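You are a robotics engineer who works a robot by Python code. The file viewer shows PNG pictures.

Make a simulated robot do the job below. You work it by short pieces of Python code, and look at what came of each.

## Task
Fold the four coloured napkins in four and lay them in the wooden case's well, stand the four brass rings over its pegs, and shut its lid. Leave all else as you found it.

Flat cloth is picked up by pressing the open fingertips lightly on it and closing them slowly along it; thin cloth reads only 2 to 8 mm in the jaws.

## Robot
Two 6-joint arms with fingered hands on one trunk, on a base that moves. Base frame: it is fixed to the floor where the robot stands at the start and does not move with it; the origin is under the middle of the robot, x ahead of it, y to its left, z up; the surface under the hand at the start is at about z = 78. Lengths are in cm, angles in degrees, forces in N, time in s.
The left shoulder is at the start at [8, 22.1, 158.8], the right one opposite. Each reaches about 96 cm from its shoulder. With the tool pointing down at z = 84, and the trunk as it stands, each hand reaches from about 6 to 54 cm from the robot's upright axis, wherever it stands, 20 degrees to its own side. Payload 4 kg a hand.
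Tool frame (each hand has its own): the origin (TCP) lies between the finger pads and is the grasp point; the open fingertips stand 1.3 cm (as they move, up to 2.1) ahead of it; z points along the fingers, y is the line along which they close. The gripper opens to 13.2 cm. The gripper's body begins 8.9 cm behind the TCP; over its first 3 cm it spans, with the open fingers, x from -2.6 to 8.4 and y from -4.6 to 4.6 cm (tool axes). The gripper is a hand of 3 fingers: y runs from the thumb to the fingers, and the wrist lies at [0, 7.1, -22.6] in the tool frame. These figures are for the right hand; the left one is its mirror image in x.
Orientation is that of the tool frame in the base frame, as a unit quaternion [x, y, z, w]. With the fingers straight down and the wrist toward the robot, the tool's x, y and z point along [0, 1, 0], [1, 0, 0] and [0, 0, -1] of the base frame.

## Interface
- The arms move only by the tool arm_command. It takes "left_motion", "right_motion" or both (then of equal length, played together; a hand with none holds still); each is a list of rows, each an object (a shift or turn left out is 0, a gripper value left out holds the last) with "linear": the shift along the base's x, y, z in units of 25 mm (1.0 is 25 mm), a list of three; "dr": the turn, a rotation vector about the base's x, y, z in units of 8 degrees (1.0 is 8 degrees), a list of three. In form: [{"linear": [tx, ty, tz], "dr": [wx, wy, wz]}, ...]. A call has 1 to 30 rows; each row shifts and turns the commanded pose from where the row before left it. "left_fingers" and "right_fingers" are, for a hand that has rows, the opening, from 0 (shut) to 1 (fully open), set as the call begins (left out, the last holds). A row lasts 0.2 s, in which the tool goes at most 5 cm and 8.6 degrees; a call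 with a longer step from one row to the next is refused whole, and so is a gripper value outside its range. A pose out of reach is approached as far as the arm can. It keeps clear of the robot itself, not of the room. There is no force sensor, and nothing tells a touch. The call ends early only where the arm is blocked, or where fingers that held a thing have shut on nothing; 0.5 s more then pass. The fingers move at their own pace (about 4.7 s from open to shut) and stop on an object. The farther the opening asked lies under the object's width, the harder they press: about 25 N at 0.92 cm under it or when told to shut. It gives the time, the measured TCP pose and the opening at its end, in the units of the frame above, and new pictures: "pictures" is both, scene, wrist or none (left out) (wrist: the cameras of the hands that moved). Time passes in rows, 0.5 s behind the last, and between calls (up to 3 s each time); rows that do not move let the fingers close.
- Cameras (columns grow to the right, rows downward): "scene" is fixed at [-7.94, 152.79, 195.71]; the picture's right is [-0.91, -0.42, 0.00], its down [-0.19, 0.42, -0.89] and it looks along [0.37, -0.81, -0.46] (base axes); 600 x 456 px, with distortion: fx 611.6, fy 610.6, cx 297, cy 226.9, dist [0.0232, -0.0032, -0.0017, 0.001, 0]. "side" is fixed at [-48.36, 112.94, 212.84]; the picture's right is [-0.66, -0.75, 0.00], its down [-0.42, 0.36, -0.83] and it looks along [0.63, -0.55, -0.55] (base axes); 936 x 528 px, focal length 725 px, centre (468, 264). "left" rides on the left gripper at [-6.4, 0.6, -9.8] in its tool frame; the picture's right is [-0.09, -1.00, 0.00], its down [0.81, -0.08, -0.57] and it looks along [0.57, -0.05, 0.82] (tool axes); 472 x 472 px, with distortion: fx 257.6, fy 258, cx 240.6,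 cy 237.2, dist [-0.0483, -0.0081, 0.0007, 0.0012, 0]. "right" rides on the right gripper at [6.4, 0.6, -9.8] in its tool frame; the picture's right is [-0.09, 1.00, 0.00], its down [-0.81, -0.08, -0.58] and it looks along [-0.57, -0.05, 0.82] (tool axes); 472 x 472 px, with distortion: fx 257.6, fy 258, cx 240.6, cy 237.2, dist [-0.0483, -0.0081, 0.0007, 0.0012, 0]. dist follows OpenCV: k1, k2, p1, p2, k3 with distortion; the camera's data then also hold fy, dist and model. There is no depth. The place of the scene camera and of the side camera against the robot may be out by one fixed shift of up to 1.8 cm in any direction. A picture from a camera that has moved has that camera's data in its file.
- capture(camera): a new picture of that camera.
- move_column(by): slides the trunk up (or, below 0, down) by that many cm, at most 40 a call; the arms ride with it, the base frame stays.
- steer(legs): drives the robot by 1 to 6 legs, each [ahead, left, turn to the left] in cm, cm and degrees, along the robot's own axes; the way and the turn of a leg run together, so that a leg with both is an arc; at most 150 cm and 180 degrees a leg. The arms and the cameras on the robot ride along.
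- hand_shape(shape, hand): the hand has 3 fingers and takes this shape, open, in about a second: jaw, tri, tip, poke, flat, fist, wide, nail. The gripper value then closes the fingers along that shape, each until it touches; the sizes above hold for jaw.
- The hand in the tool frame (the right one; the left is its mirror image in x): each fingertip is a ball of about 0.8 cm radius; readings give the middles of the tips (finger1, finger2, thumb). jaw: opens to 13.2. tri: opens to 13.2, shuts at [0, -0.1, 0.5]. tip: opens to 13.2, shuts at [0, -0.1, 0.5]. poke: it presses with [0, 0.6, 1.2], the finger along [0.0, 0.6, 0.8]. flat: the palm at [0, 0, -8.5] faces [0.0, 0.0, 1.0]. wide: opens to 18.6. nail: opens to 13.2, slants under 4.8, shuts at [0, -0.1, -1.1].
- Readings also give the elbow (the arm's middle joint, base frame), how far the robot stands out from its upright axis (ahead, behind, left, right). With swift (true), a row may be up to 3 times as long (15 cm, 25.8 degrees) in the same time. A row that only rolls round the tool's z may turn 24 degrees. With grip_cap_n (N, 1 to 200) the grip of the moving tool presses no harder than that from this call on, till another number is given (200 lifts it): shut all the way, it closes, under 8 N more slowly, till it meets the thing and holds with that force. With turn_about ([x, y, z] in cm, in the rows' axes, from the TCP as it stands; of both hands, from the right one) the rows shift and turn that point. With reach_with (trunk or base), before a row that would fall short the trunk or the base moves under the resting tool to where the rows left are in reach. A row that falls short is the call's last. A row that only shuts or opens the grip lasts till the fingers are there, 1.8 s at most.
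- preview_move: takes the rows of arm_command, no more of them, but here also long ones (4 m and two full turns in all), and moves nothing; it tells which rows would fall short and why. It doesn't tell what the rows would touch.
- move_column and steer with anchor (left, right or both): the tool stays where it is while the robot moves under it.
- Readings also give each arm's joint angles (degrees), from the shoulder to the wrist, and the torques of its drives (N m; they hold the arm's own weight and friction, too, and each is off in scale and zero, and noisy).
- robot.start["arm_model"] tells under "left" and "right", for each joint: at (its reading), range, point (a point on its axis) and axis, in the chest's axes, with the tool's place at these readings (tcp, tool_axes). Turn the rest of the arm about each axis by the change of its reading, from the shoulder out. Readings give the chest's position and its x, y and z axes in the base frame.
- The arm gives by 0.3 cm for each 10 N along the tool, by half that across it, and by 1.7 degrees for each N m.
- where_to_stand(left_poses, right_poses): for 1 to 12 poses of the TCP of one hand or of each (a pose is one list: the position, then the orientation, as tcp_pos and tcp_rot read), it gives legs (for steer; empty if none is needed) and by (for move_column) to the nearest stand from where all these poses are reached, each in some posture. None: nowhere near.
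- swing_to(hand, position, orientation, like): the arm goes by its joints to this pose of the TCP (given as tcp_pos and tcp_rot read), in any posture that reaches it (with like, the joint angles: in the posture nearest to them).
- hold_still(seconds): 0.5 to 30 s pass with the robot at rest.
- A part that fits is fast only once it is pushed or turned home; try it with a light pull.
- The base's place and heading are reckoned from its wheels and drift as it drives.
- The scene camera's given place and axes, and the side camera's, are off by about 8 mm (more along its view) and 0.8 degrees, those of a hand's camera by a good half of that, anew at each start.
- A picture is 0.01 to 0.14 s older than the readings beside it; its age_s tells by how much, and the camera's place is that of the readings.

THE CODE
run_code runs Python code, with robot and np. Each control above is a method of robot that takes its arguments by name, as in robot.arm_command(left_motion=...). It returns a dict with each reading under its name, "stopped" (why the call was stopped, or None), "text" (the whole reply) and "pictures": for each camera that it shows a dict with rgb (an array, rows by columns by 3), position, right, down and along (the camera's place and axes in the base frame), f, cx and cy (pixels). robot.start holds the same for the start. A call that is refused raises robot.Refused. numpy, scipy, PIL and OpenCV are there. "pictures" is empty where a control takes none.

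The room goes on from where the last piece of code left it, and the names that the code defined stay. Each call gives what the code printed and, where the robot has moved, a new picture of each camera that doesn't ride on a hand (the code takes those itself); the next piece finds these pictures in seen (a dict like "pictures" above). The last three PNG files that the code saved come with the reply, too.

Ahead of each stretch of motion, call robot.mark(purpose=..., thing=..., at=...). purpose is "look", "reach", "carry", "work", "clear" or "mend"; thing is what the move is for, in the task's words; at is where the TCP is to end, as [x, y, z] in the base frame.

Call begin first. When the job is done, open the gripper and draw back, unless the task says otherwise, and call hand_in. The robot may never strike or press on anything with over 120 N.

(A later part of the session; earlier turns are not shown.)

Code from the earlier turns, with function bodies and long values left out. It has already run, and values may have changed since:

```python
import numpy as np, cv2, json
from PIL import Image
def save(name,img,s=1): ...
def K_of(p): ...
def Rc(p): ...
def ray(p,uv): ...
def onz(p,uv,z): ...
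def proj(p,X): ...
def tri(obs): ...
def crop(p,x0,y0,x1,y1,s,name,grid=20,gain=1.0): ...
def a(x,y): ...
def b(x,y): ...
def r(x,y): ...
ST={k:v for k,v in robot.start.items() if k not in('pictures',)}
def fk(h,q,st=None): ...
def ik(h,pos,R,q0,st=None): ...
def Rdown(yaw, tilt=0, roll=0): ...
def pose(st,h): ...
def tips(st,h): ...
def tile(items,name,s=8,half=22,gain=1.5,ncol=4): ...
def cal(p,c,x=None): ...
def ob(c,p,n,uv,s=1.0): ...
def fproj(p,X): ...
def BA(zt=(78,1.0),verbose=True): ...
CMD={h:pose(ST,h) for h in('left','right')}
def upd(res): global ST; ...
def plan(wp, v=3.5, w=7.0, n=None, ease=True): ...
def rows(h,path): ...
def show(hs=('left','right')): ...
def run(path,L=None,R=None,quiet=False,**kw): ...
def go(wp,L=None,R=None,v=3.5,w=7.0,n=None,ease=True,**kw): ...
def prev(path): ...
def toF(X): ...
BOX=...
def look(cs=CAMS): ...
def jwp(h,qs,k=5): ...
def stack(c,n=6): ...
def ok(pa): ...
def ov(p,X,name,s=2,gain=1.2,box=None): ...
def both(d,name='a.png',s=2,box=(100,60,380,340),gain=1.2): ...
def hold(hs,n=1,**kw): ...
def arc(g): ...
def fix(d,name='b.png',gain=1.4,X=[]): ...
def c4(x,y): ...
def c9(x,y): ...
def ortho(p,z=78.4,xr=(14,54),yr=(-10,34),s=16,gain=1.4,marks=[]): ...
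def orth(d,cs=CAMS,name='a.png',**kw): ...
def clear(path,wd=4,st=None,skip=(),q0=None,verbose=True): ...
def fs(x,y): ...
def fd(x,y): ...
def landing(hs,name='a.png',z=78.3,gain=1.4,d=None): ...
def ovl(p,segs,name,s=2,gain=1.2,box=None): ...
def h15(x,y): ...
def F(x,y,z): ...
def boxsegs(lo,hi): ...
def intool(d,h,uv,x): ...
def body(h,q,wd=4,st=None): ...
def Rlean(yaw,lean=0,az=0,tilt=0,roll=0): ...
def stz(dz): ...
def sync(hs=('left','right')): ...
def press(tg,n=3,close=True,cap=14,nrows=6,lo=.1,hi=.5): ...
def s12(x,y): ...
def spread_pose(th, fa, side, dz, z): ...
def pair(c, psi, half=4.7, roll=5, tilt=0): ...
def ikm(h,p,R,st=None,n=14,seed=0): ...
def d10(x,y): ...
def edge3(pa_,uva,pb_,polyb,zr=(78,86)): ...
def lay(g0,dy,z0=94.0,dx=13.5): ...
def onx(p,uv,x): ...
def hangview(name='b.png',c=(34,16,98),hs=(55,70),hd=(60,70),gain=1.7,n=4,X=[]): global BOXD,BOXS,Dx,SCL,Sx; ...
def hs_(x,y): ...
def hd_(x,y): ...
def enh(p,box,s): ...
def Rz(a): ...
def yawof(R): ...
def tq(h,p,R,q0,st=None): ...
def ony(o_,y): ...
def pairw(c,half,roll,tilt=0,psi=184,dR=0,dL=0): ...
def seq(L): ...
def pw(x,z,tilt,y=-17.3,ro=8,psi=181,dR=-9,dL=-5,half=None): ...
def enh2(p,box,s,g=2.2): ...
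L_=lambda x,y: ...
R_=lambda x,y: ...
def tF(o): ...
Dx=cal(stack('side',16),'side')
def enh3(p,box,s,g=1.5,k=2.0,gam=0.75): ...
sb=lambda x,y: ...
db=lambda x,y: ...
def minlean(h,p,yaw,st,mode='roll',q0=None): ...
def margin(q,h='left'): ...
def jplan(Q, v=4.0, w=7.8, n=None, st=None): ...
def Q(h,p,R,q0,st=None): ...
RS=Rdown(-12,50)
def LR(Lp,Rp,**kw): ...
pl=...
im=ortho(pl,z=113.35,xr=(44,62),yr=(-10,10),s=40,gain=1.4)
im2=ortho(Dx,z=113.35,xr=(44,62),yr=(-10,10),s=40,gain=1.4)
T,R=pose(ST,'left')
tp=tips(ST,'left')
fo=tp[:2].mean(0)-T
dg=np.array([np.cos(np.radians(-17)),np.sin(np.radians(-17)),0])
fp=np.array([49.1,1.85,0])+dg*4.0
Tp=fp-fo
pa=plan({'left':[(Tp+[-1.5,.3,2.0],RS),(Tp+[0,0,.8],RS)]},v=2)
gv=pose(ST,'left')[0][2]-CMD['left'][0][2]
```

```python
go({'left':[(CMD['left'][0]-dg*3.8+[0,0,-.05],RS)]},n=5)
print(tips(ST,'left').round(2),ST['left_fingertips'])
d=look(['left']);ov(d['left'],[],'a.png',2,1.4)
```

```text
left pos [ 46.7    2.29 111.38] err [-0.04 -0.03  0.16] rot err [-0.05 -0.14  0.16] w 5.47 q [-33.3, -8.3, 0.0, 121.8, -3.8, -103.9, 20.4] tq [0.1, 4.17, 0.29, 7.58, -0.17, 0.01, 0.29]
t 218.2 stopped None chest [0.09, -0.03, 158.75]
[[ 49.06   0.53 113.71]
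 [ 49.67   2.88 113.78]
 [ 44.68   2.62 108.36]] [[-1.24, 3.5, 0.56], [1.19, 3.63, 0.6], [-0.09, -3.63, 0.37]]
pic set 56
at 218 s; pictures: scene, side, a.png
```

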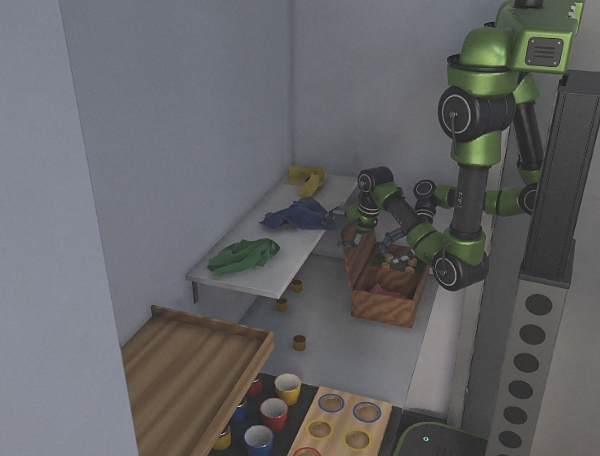

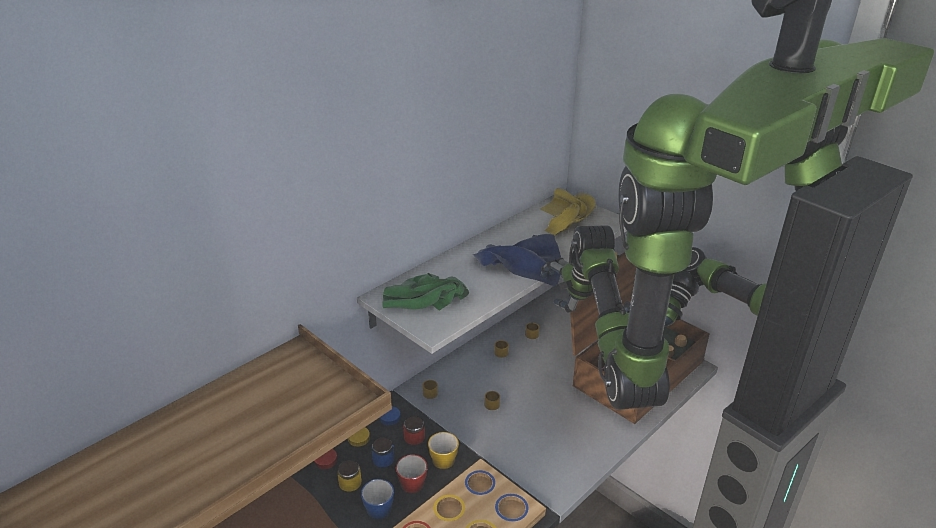

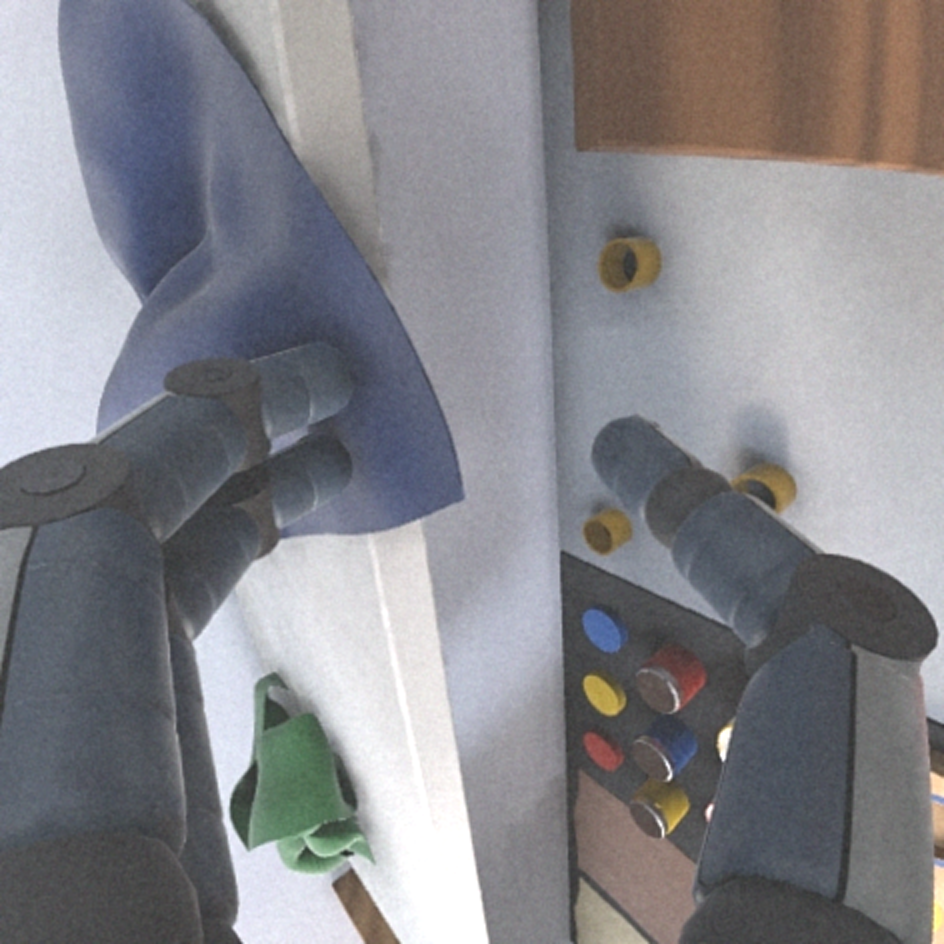

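```python
pl=cal(d['left'],'left');print([onz(pl,(231.5,248.5),z).round(1) for z in (112,112.5,113)])
robot.mark(purpose='reach',thing='blue napkin',at=[47.9,1.95,113.7])
go({'left':[((48.6,1.75,113.1),RS)]},n=5,L=2.6)
print(tips(ST,'left').round(2))
d0=look(['left'])
pa=plan({'left':[((47.85,1.98,113.7),RS)]},n=2);pa['left']+= [pa['left'][-1]]*4
run(pa,L=0,grip_cap_n=14)
print(tips(ST,'left').round(2),ST['left_fingertips'])
d=look(['left']);Image.fromarray(np.hstack([ov(x['left'],[],None,2.5,1.5,(100,80,380,360)) for x in (d0,d)])).save('a.png')
```

```text
[array([ 46.3,   3.1, 112. ]), array([ 45.6,   2.6, 112.5]), array([ 44.9,   2.2, 113. ])]
left pos [ 48.58   1.71 113.17] err [-0.02 -0.04  0.07] rot err [-0.08 -0.1   0.24] w 2.7 q [-32.4, -4.4, 0.0, 121.2, -3.7, -107.3, 19.3] tq [-0.09, 7.48, 0.67, 8.19, -0.3, 0.32, 0.28]
t 219.7 stopped None chest [0.13, -0.04, 158.75]
[[ 50.05   0.14 114.46]
 [ 50.54   2.51 114.58]
 [ 47.52   1.88 111.24]]
pic set 57
left pos [ 47.84   1.91 113.79] err [-0.01 -0.07  0.09] rot err [ 0.   -0.03  0.27] w 0.0 q [-32.8, -5.2, 0.0, 123.1, -3.8, -108.3, 19.6] tq [0.6, 6.29, 0.54, 7.7, -0.19, 0.27, 0.22]
t 221.4 stopped None chest [0.12, -0.04, 158.75]
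[[ 48.5    0.5  113.86]
 [ 48.93   2.88 113.85]
 [ 47.78   1.94 112.65]] [[-1.25, 0.65, 0.67], [1.17, 0.6, 0.63], [0.02, -0.92, 0.68]]
pic set 58
at 221 s; pictures: scene, side, a.png
```

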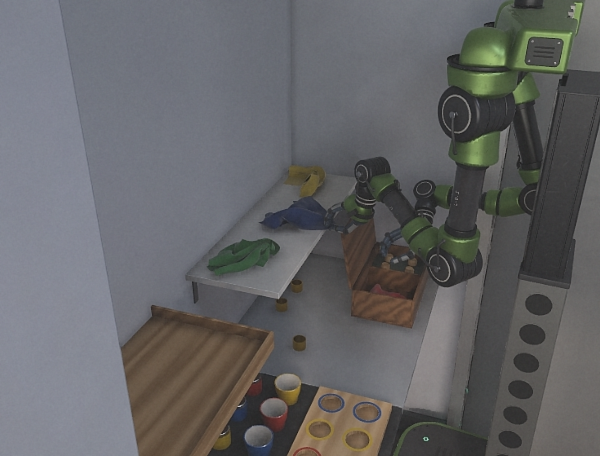

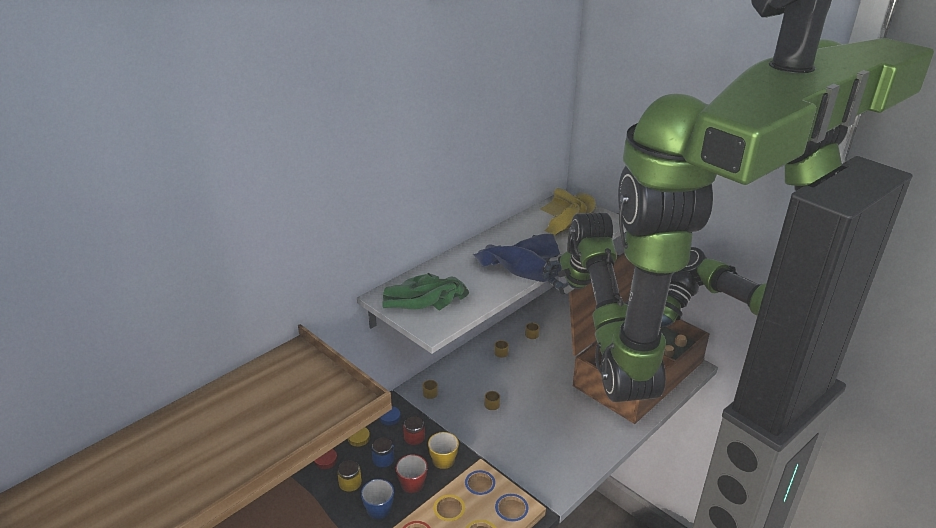

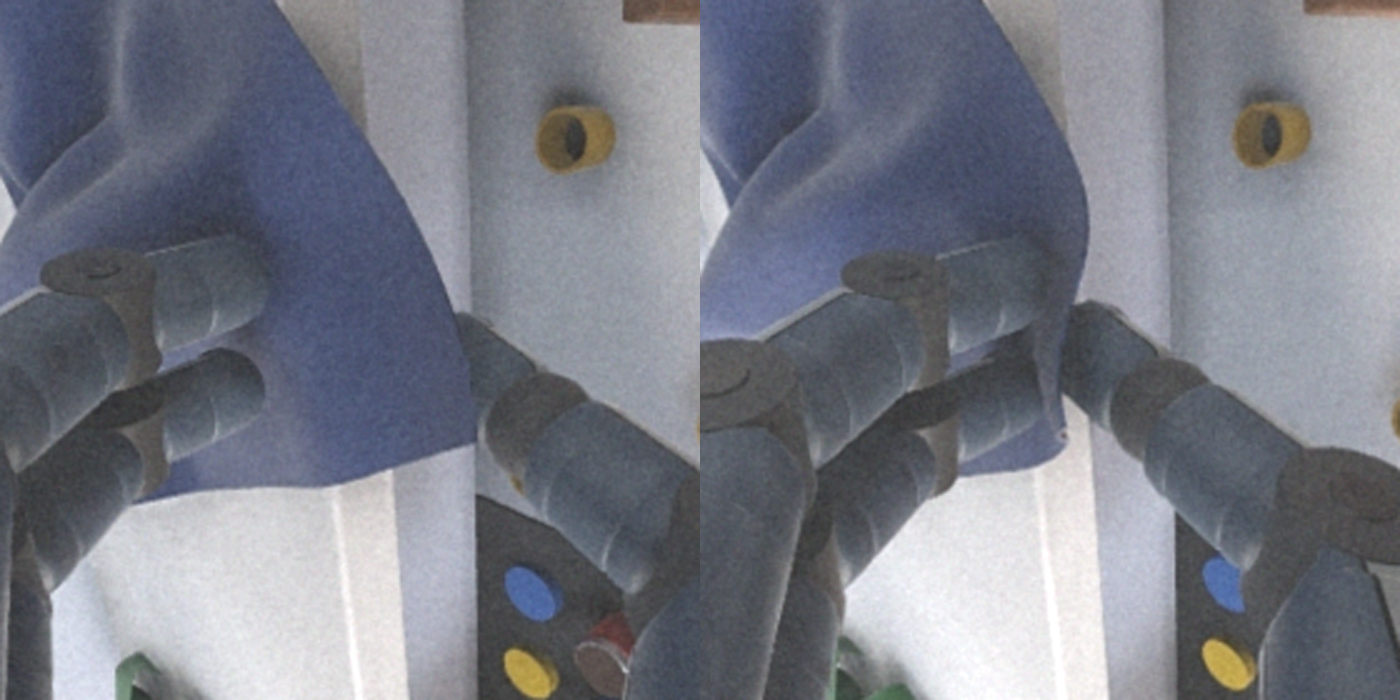

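```python
Lp=[((44,7,115.5),Rlean(8,53,-8)),((39,13,116.5),Rlean(45,52,-15)),((35,18,117),Rlean(85,36,-30)),((33.5,19.5,117.3),Rlean(112,20,-60)),((34,19,117.5),Rlean(132,12,-100))]
pa=plan({'left':Lp},v=2.5,w=7)
print(clear(pa,0))
q=ST['left_joint angles']
for p,R in Lp: q=Q('left',p,R,q);print(q.round(0))
print(ok(pa))
```

```text
left 29 rows ikerr 0.0 qend [  17.  -16.    0.  142.   48. -103.  139.] maxdq 7.0 {'shelf': (0.2, 'f1', 0)}
between arms (11.4, 'cam', 'cam', 0)
1.1874928244907106
[ -26.  -16.    0.  134.    6. -102.   31.]
[  3. -30.   0. 141.  41. -94.  35.]
[  29.  -27.    0.  140.   68. -109.   70.]
[  28.  -20.    0.  140.   65. -108.  112.]
[  17.  -16.    0.  142.   48. -103.  139.]
left hand would fall short: row 15, 16, 17, 18 (row 15: the arm would meet the robot's body; short by 0.4 cm and 3.0 degrees; another posture of the arm reaches the last pose; with reach_with the robot looks for a place from which the rows are in reach)
left fingertips at the last pose, as now bent (base frame): [[34.4, 20.1, 116.6], [32.7, 18.4, 117.0], [34.6, 18.2, 117.1]]
False
at 221 s; pictures: scene, side
```

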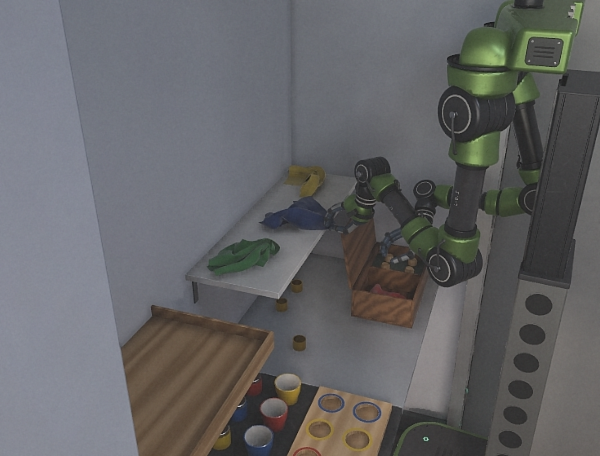

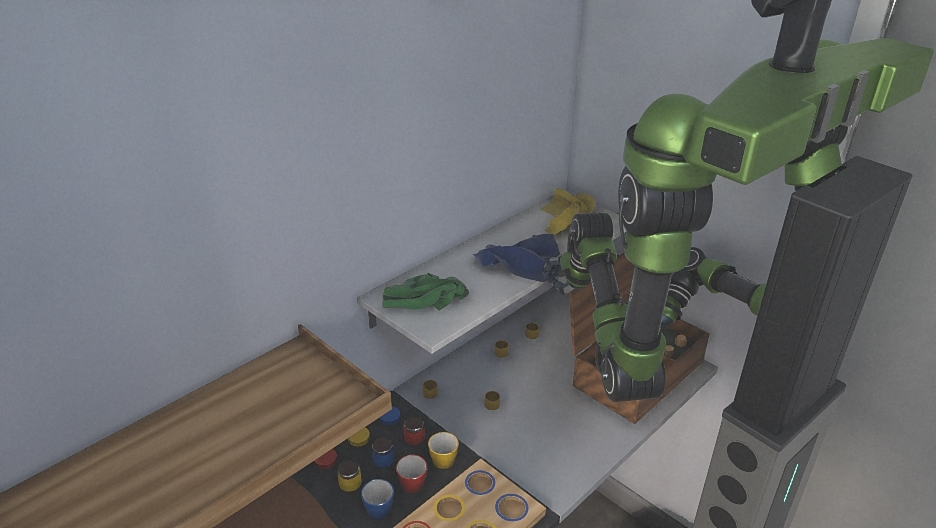

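```python
Lp=[((44,7,115.3),Rlean(8,52,-5)),((39,13,116),Rlean(45,45,0)),((35.5,17,116.5),Rlean(85,24,-5)),((34,18,117),Rlean(112,8,-60)),((34,18.3,117.3),Rlean(132,8,-110))]
pa=plan({'left':Lp},v=2.5,w=7)
c_=clear(pa,0)
q=ST['left_joint angles']
for p,R in Lp: q=Q('left',p,R,q);print(q.round(0))
if c_>1 and ok(pa):
    robot.mark(purpose='carry',thing='blue napkin',at=[34,18.3,117.3])
    run(pa);d=look();hangview('b.png',c=(38,14,102),hs=(60,75),hd=(65,75),gain=1.9)
    Image.fromarray(np.hstack([ov(d['left'],[],None,1.5,1.5),ov(d['right'],[],None,1.5,1.5)])).save('a.png')
```

```text
left 27 rows ikerr 0.0 qend [  12.  -16.    0.  143.   41. -102.  141.] maxdq 7.0 {'shelf': (0.2, 'f1', 0)}
between arms (11.4, 'cam', 'cam', 0)
[ -28.  -15.    0.  134.    3. -104.   33.]
[-12. -26.   0. 143.  24. -97.  53.]
[   9.  -24.    0.  145.   46. -103.   85.]
[  14.  -17.    0.  142.   50. -106.  121.]
[  12.  -16.    0.  143.   41. -102.  141.]
left pos [ 33.98  18.26 117.38] err [-0.02 -0.04  0.08] rot err [-0.04  0.03  0.32] w 0.0 q [11.0, -16.4, 0.0, 143.5, 40.8, -102.0, 141.8] tq [0.37, 2.07, 0.69, 7.58, 0.2, 0.55, 0.28]
t 227.4 stopped None chest [0.09, 0.02, 158.75]
pic set 59
at 229 s; pictures: scene, side, b.png, a.png
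```

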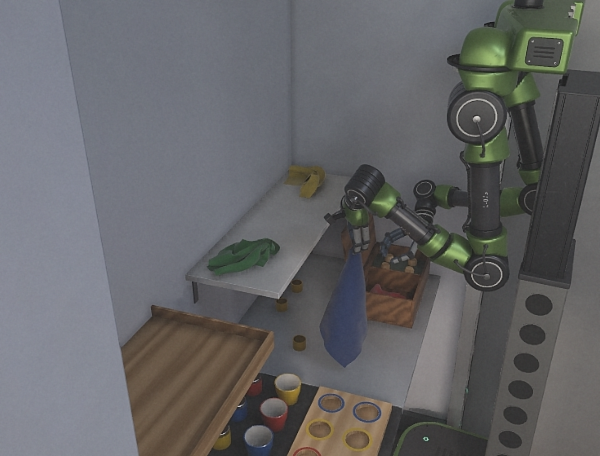

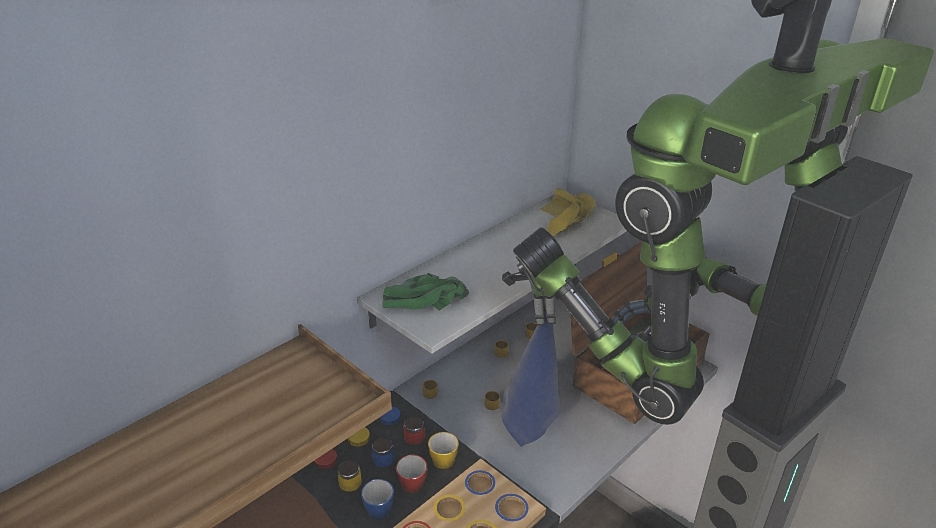

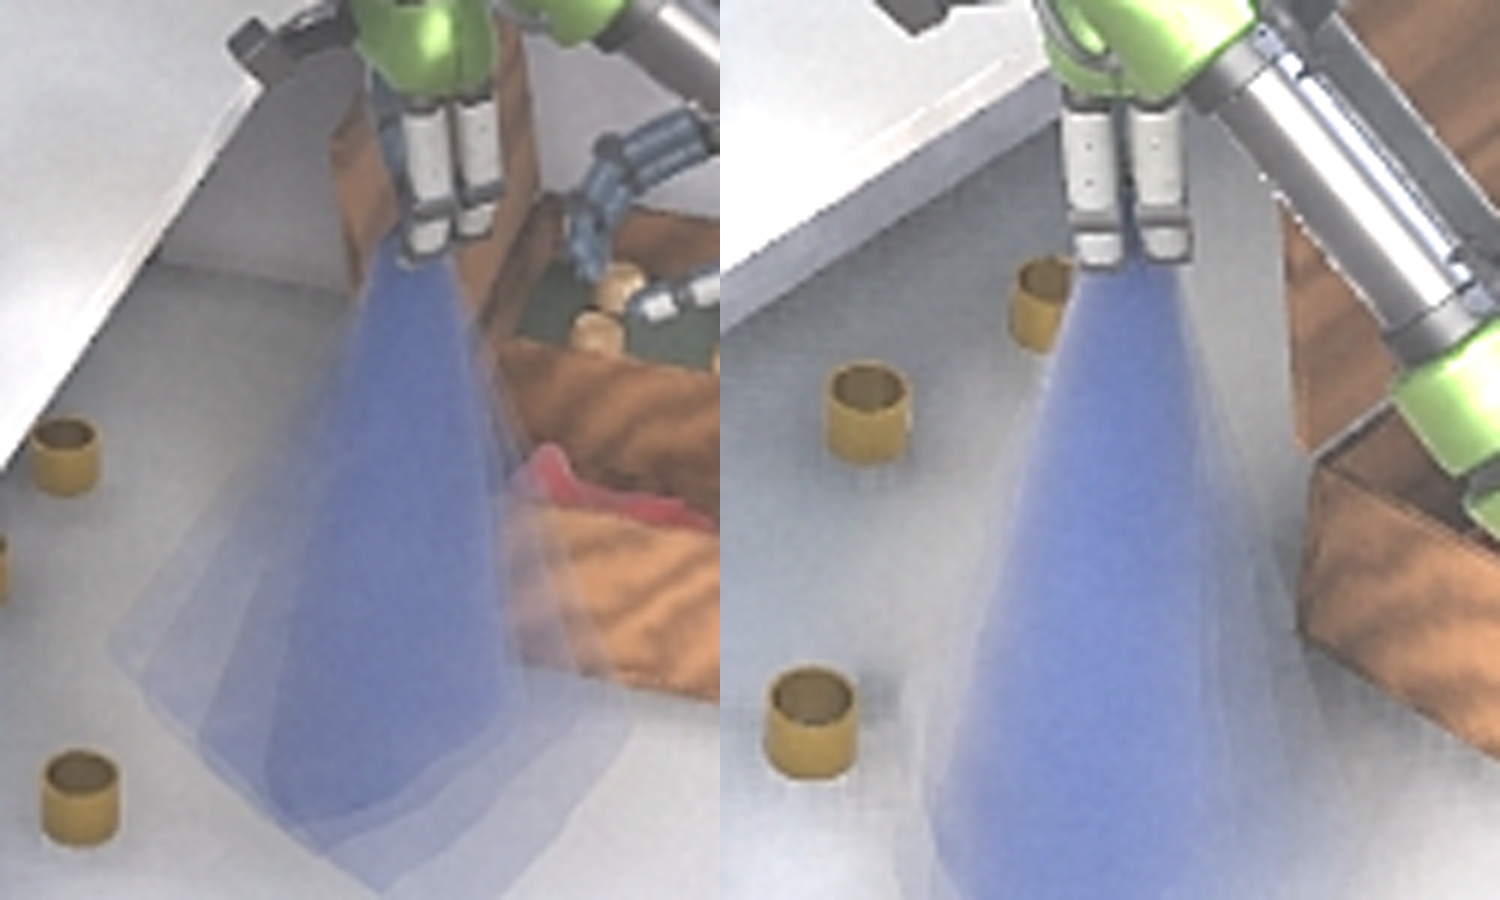

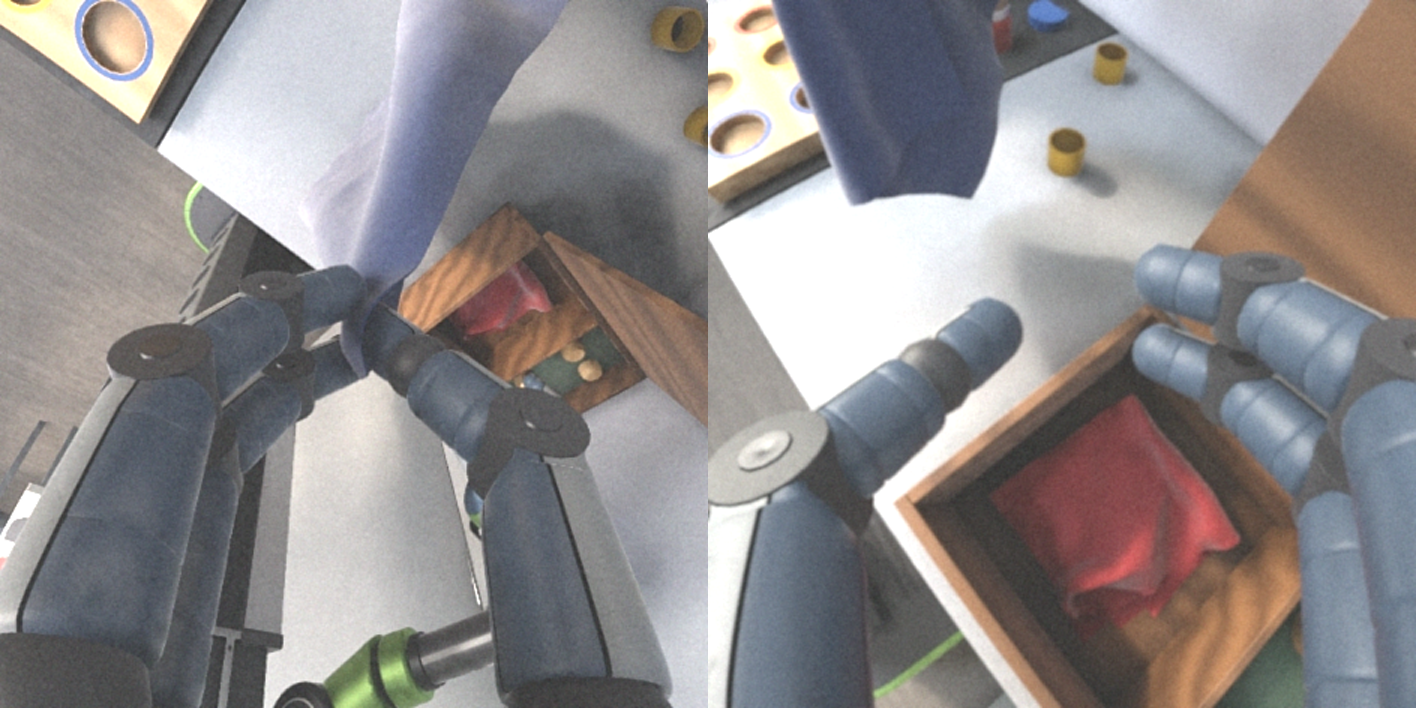

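```python
RB=Rlean(-32,70,58)
pa=plan({'right':[((30.5,2.5,100),RB)]},v=1.6,w=4)
if clear(pa,3)>1 and ok(pa):
    robot.mark(purpose='reach',thing='blue napkin',at=[35,13,96])
    run(pa);upd(robot.hold_still(seconds=2))
    a_=robot.capture(camera='right')['pictures']['right'];d=look();hangview('b.png',c=(35,16,99),hs=(60,75),hd=(65,75),gain=1.9)
    Image.fromarray(np.hstack([ov(d['left'],[],None,1.5,1.5),ov(d['right'],[],None,1.5,1.8)])).save('a.png')
```

```text
right 8 rows ikerr 0.0 qend [-10. -26.   0.  95.  76. -85.  -7.] maxdq 4.0 {}
between arms (20.3, 'f1', 'th', 7)
right pos [ 30.5    2.52 100.07] err [0.   0.02 0.07] rot err [-0.21  0.11  0.18] w 2.95 q [-9.5, -26.3, 0.0, 95.7, 75.4, -85.1, -6.7] tq [1.13, -0.57, -0.63, 7.59, 1.19, -0.21, -0.25]
t 234.0 stopped None chest [0.1, 0.01, 158.75]
pic set 60
at 236 s; pictures: scene, side, b.png, a.png
```

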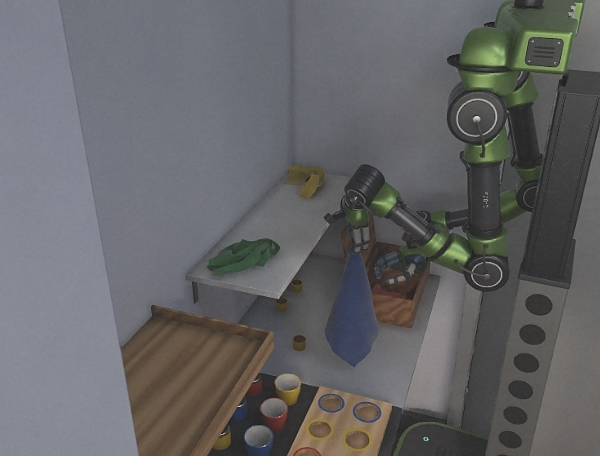

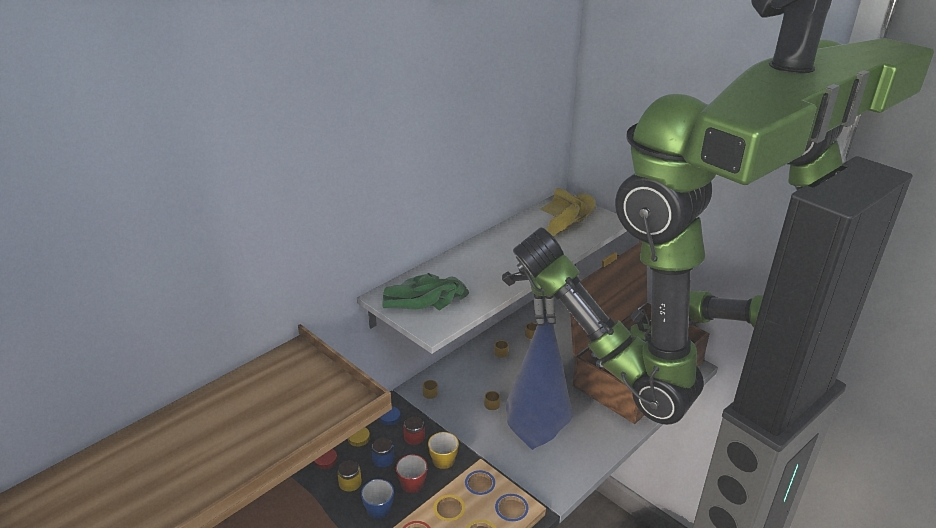

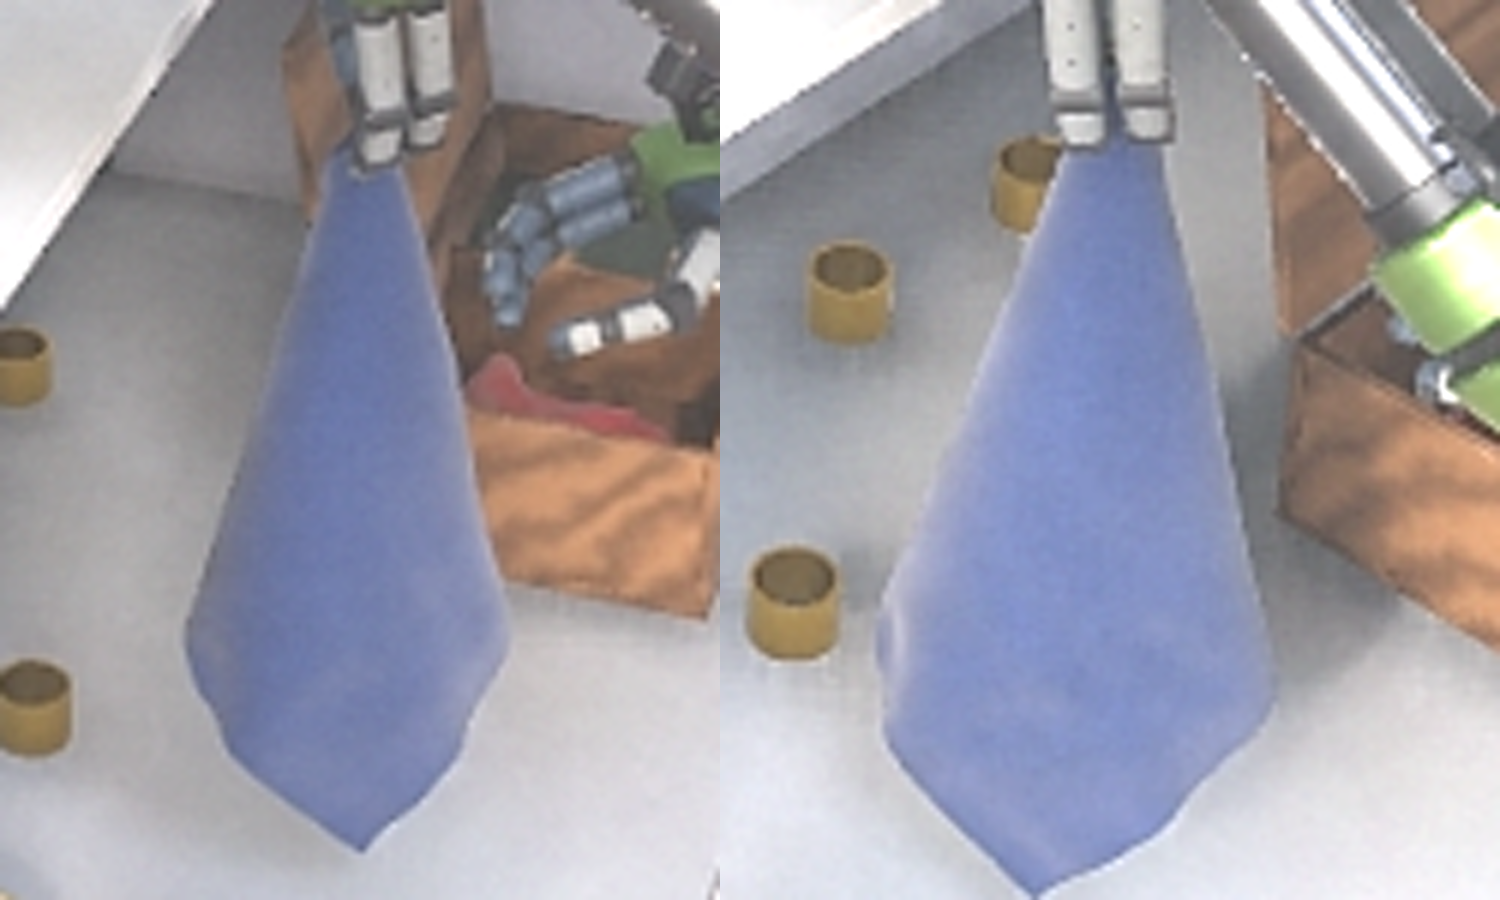

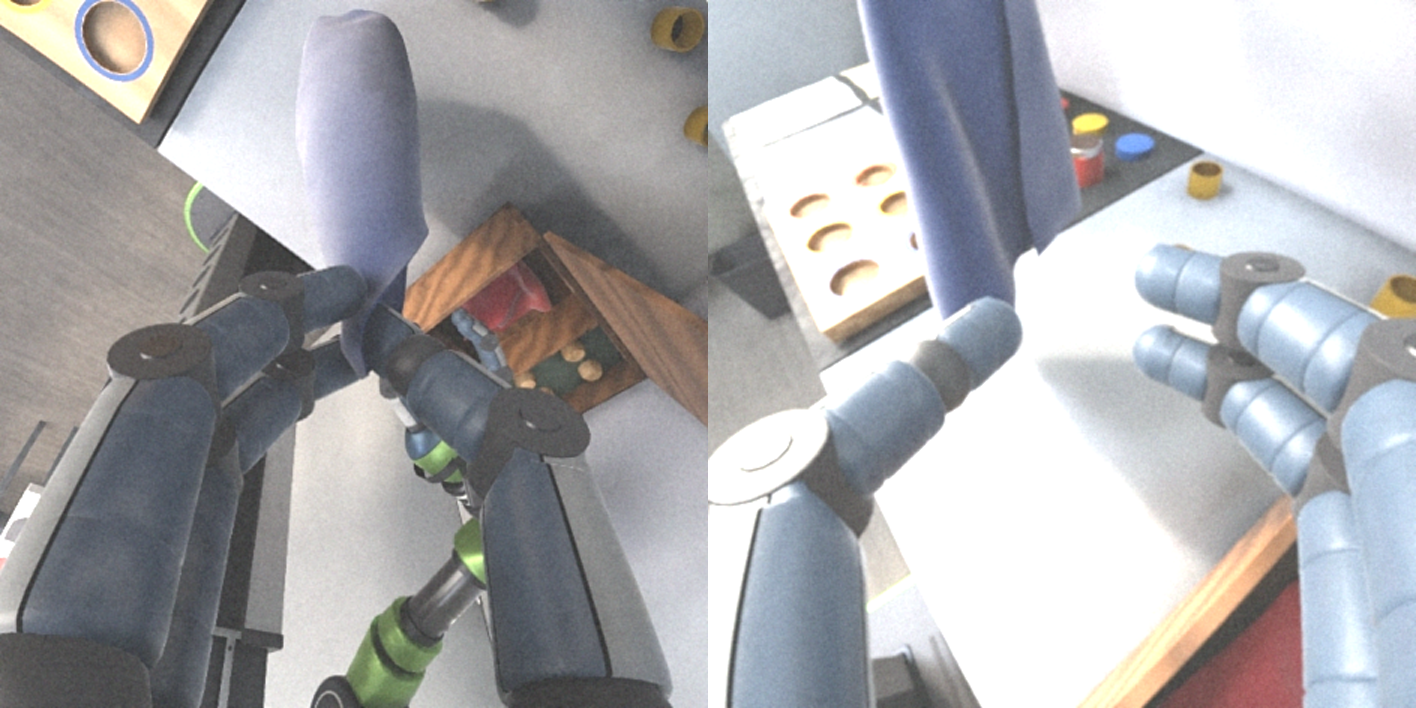

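```python
pl=cal(stack('left',6),'left');pr=cal(stack('right',6),'right')
A=enh3(pl,(180,0,320,240),4,1.3);B=enh3(pr,(130,0,270,240),4,1.4)
Image.fromarray(np.hstack([A,B])).save('a.png')
print(tri([(pl,(428/1.5,232/1.5)),(pr,((1037-708)/1.5,256/1.5))]))
```

```text
(array([33.79,  9.36, 96.42]), [0.93, 0.93])
at 236 s; pictures: a.png
```

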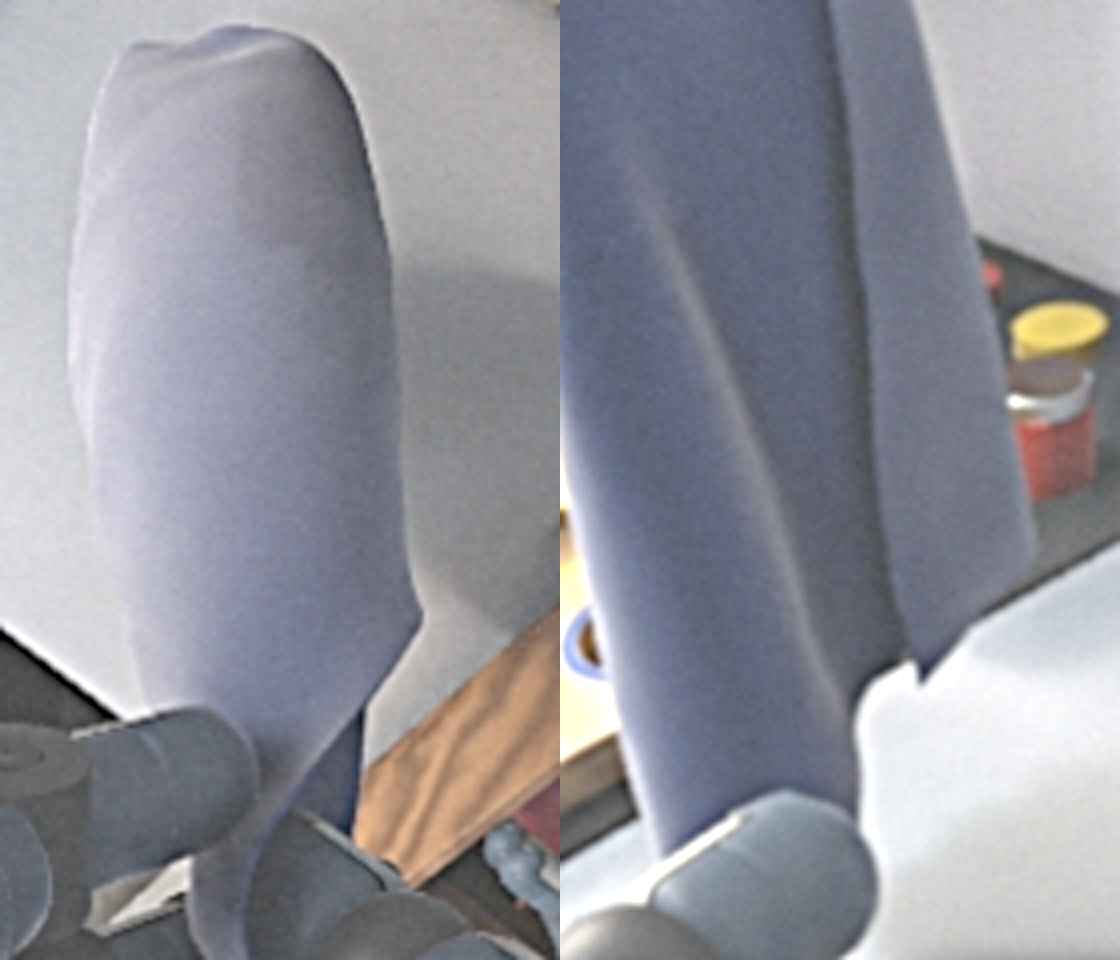

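```python
pR0=pr
rb=lambda x,y:(pR0,(130+(x-560)/4-.5,y/4-.5))
TL=tips(ST,'left').mean(0);print(TL)
o,v=ray(*rb(920,686))
for t in range(18,28,1):
    X=o+v*t;print(t,X.round(1),np.linalg.norm(X-TL).round(1))
print('c2',tri([hs_(362,852),hd_(1037,897)]))
for nm,u in [('b1',(972,625)),('b2',(1030,570)),('c3a',(905,660)),('c3b',(860,700))]:
    print(nm,[onz(*rb(*u),z).round(1) for z in (91,92,93,94)])
```

```text
[ 33.87  18.24 116.85]
18 [32.9  9.7 96.3] 22.3
19 [33.3 10.4 95.6] 22.6
20 [33.6 11.1 95. ] 23.0
21 [33.9 11.8 94.4] 23.4
22 [34.2 12.5 93.7] 23.8
23 [34.5 13.2 93.1] 24.3
24 [34.8 13.9 92.4] 24.8
25 [35.1 14.6 91.8] 25.4
26 [35.4 15.3 91.1] 26.0
27 [35.7 16.  90.5] 26.5
c2 (array([32.2 , 21.4 , 80.35]), [0.01, 0.01])
b1 [array([37.7, 16.6, 91. ]), array([37.1, 15.4, 92. ]), array([36.5, 14.3, 93. ]), array([35.9, 13.1, 94. ])]
b2 [array([40.2, 17.5, 91. ]), array([39.4, 16.3, 92. ]), array([38.7, 15.1, 93. ]), array([37.9, 13.9, 94. ])]
c3a [array([35.6, 16.5, 91. ]), array([35.2, 15.4, 92. ]), array([34.7, 14.2, 93. ]), array([34.2, 13.1, 94. ])]
c3b [array([34. , 15.9, 91. ]), array([33.6, 14.8, 92. ]), array([33.2, 13.7, 93. ]), array([32.9, 12.6, 94. ])]
at 236 s; pictures: none, as the robot has not moved
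```

```python
pa=plan({'right':[((33.3,8.3,95.3),RB)]},v=2.4)
if clear(pa,3)>1 and ok(pa):
    run(pa)
    pR1=cal(stack('right',8),'right')
    Image.fromarray(np.hstack([enh3(pR1,(110,20,310,290),3.5,1.3),ov(pR1,[o+v*t for t in (22,23,24,25,26,27)],None,3.5,1.8,(110,20,310,290))])).save('a.png')
```

```text
right 5 rows ikerr 0.0 qend [-23. -16.   0.  80.  82. -71. -10.] maxdq 4.0 {}
between arms (17.2, 'f1', 'cam', 4)
right pos [33.36  8.38 95.36] err [0.06 0.08 0.06] rot err [-0.05  0.09 -0.02] w 2.95 q [-23.5, -16.6, 0.0, 80.3, 81.8, -71.2, -10.0] tq [0.77, 1.94, -0.43, 7.36, 0.93, -0.28, -0.19]
t 237.5 stopped None chest [0.15, 0.03, 158.75]
at 238 s; pictures: scene, side, a.png
```

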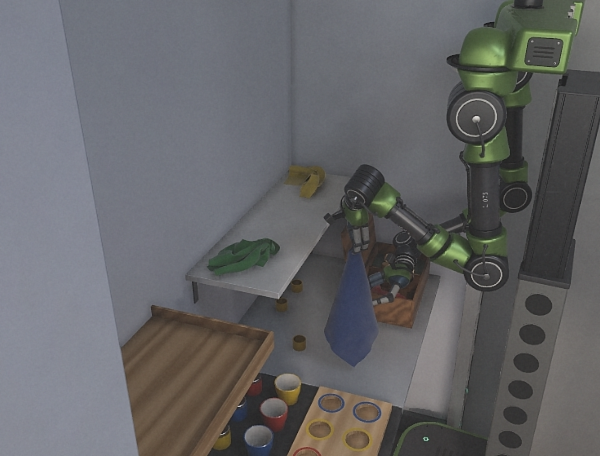

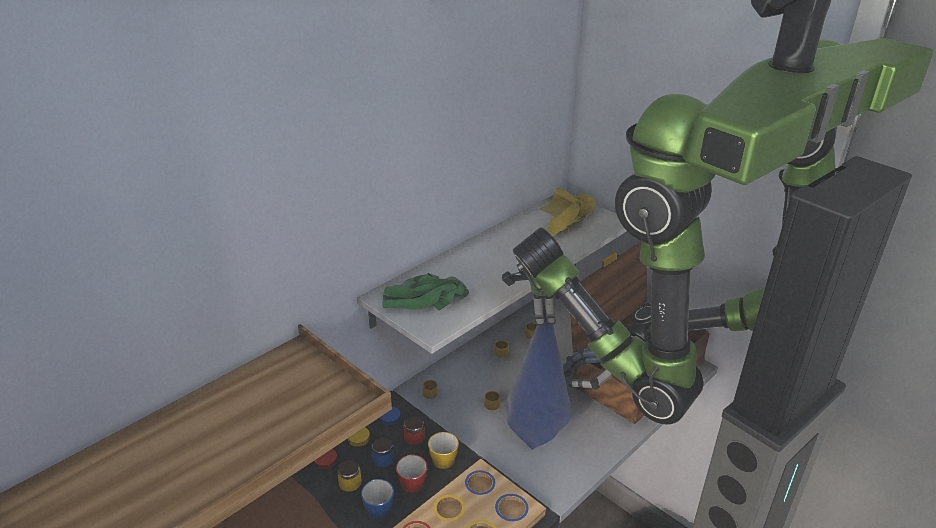

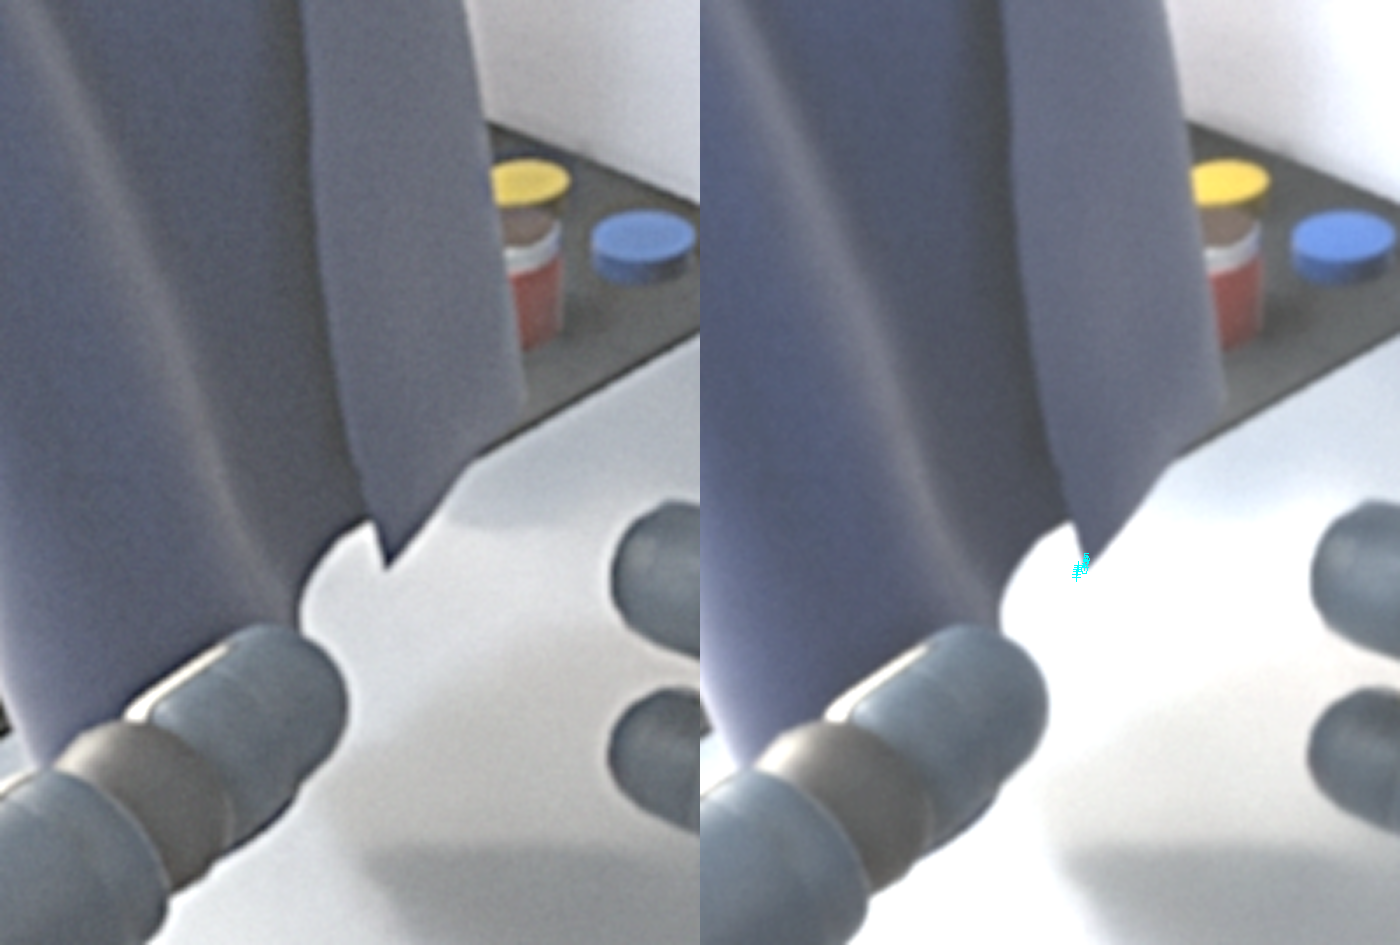

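```python
rc=lambda x,y:(pR1,(110+x/3.5-.5,20+y/3.5-.5))
for nm,a,b in [('c1',(920,688),(388,570)),('b1',(972,627),(472,464)),('b2',(1032,568),(526,408)),('c3b',(857,722),(299,610)),('c3c',(868,680),(322,560))]:
    print(nm,tri([rb(*a),rc(*b)]))
print(pR0['position'],pR1['position'])
pl=cal(stack('left',4),'left')
ov(pl,[o+v*t for t in (22,23,24,25,26,27)]+list(tips(ST,'right')),'a.png',4,1.5,(180,80,380,300))
hangview('b.png',c=(35,16,95),hs=(45,55),hd=(50,55),gain=1.9,X=[o+v*t for t in (22,24,26)])
```

```text
c1 (array([35.27, 14.82, 91.46]), [0.1, 0.1])
b1 (array([ 31.67,   5.23, 101.1 ]), [0.16, 0.16])
b2 (array([37.28, 12.84, 95.  ]), [0.06, 0.06])
c3b (array([33.82, 16.05, 90.31]), [0.01, 0.01])
c3c (array([34.96, 17.44, 90.05]), [0.08, 0.08])
[ 27.46  -2.84 107.96] [ 30.32   3.07 103.23]
at 238 s; pictures: a.png, b.png
```

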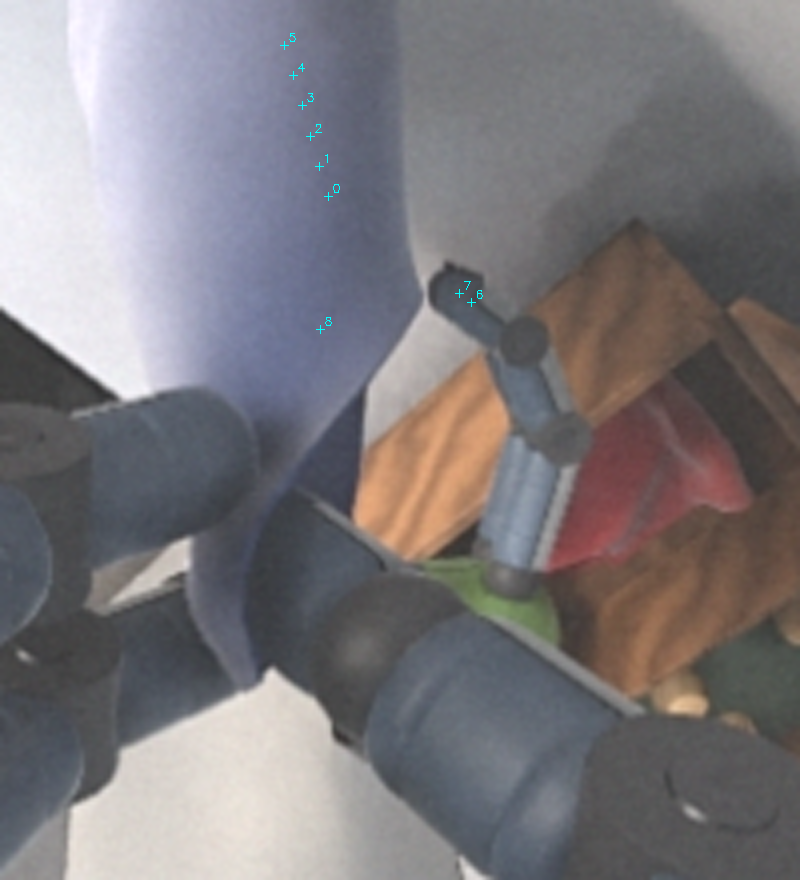

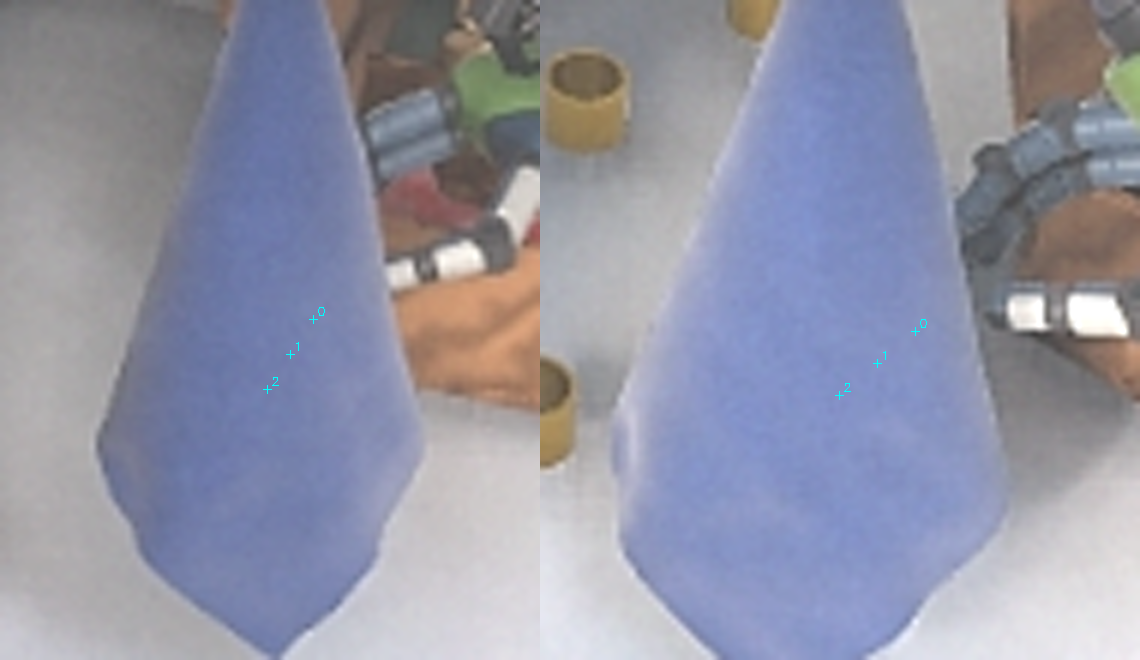

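```python
pa=plan({'right':[((35.1,12.4,93.8),RB)]},v=1.8)
if clear(pa,3)>1 and ok(pa):
    run(pa)
    pR2=cal(stack('right',8),'right')
    Image.fromarray(np.hstack([enh3(pR2,(110,40,330,310),3.2,1.3),ov(pR2,[o+v*t for t in (22,23,24,25,26,27)],None,3.2,1.8,(110,40,330,310))])).save('a.png')
```

```text
right 4 rows ikerr 0.0 qend [-30. -10.   0.  71.  86. -65. -12.] maxdq 3.0 {}
between arms (15.1, 'f1', 'cam', 3)
right pos [35.12 12.44 93.85] err [0.02 0.04 0.05] rot err [-0.15  0.14  0.09] w 2.95 q [-30.4, -10.4, 0.0, 72.2, 85.4, -65.0, -11.2] tq [0.49, 3.62, -0.73, 7.93, 0.96, -0.24, -0.14]
t 238.8 stopped None chest [0.17, 0.06, 158.75]
at 239 s; pictures: scene, side, a.png
```

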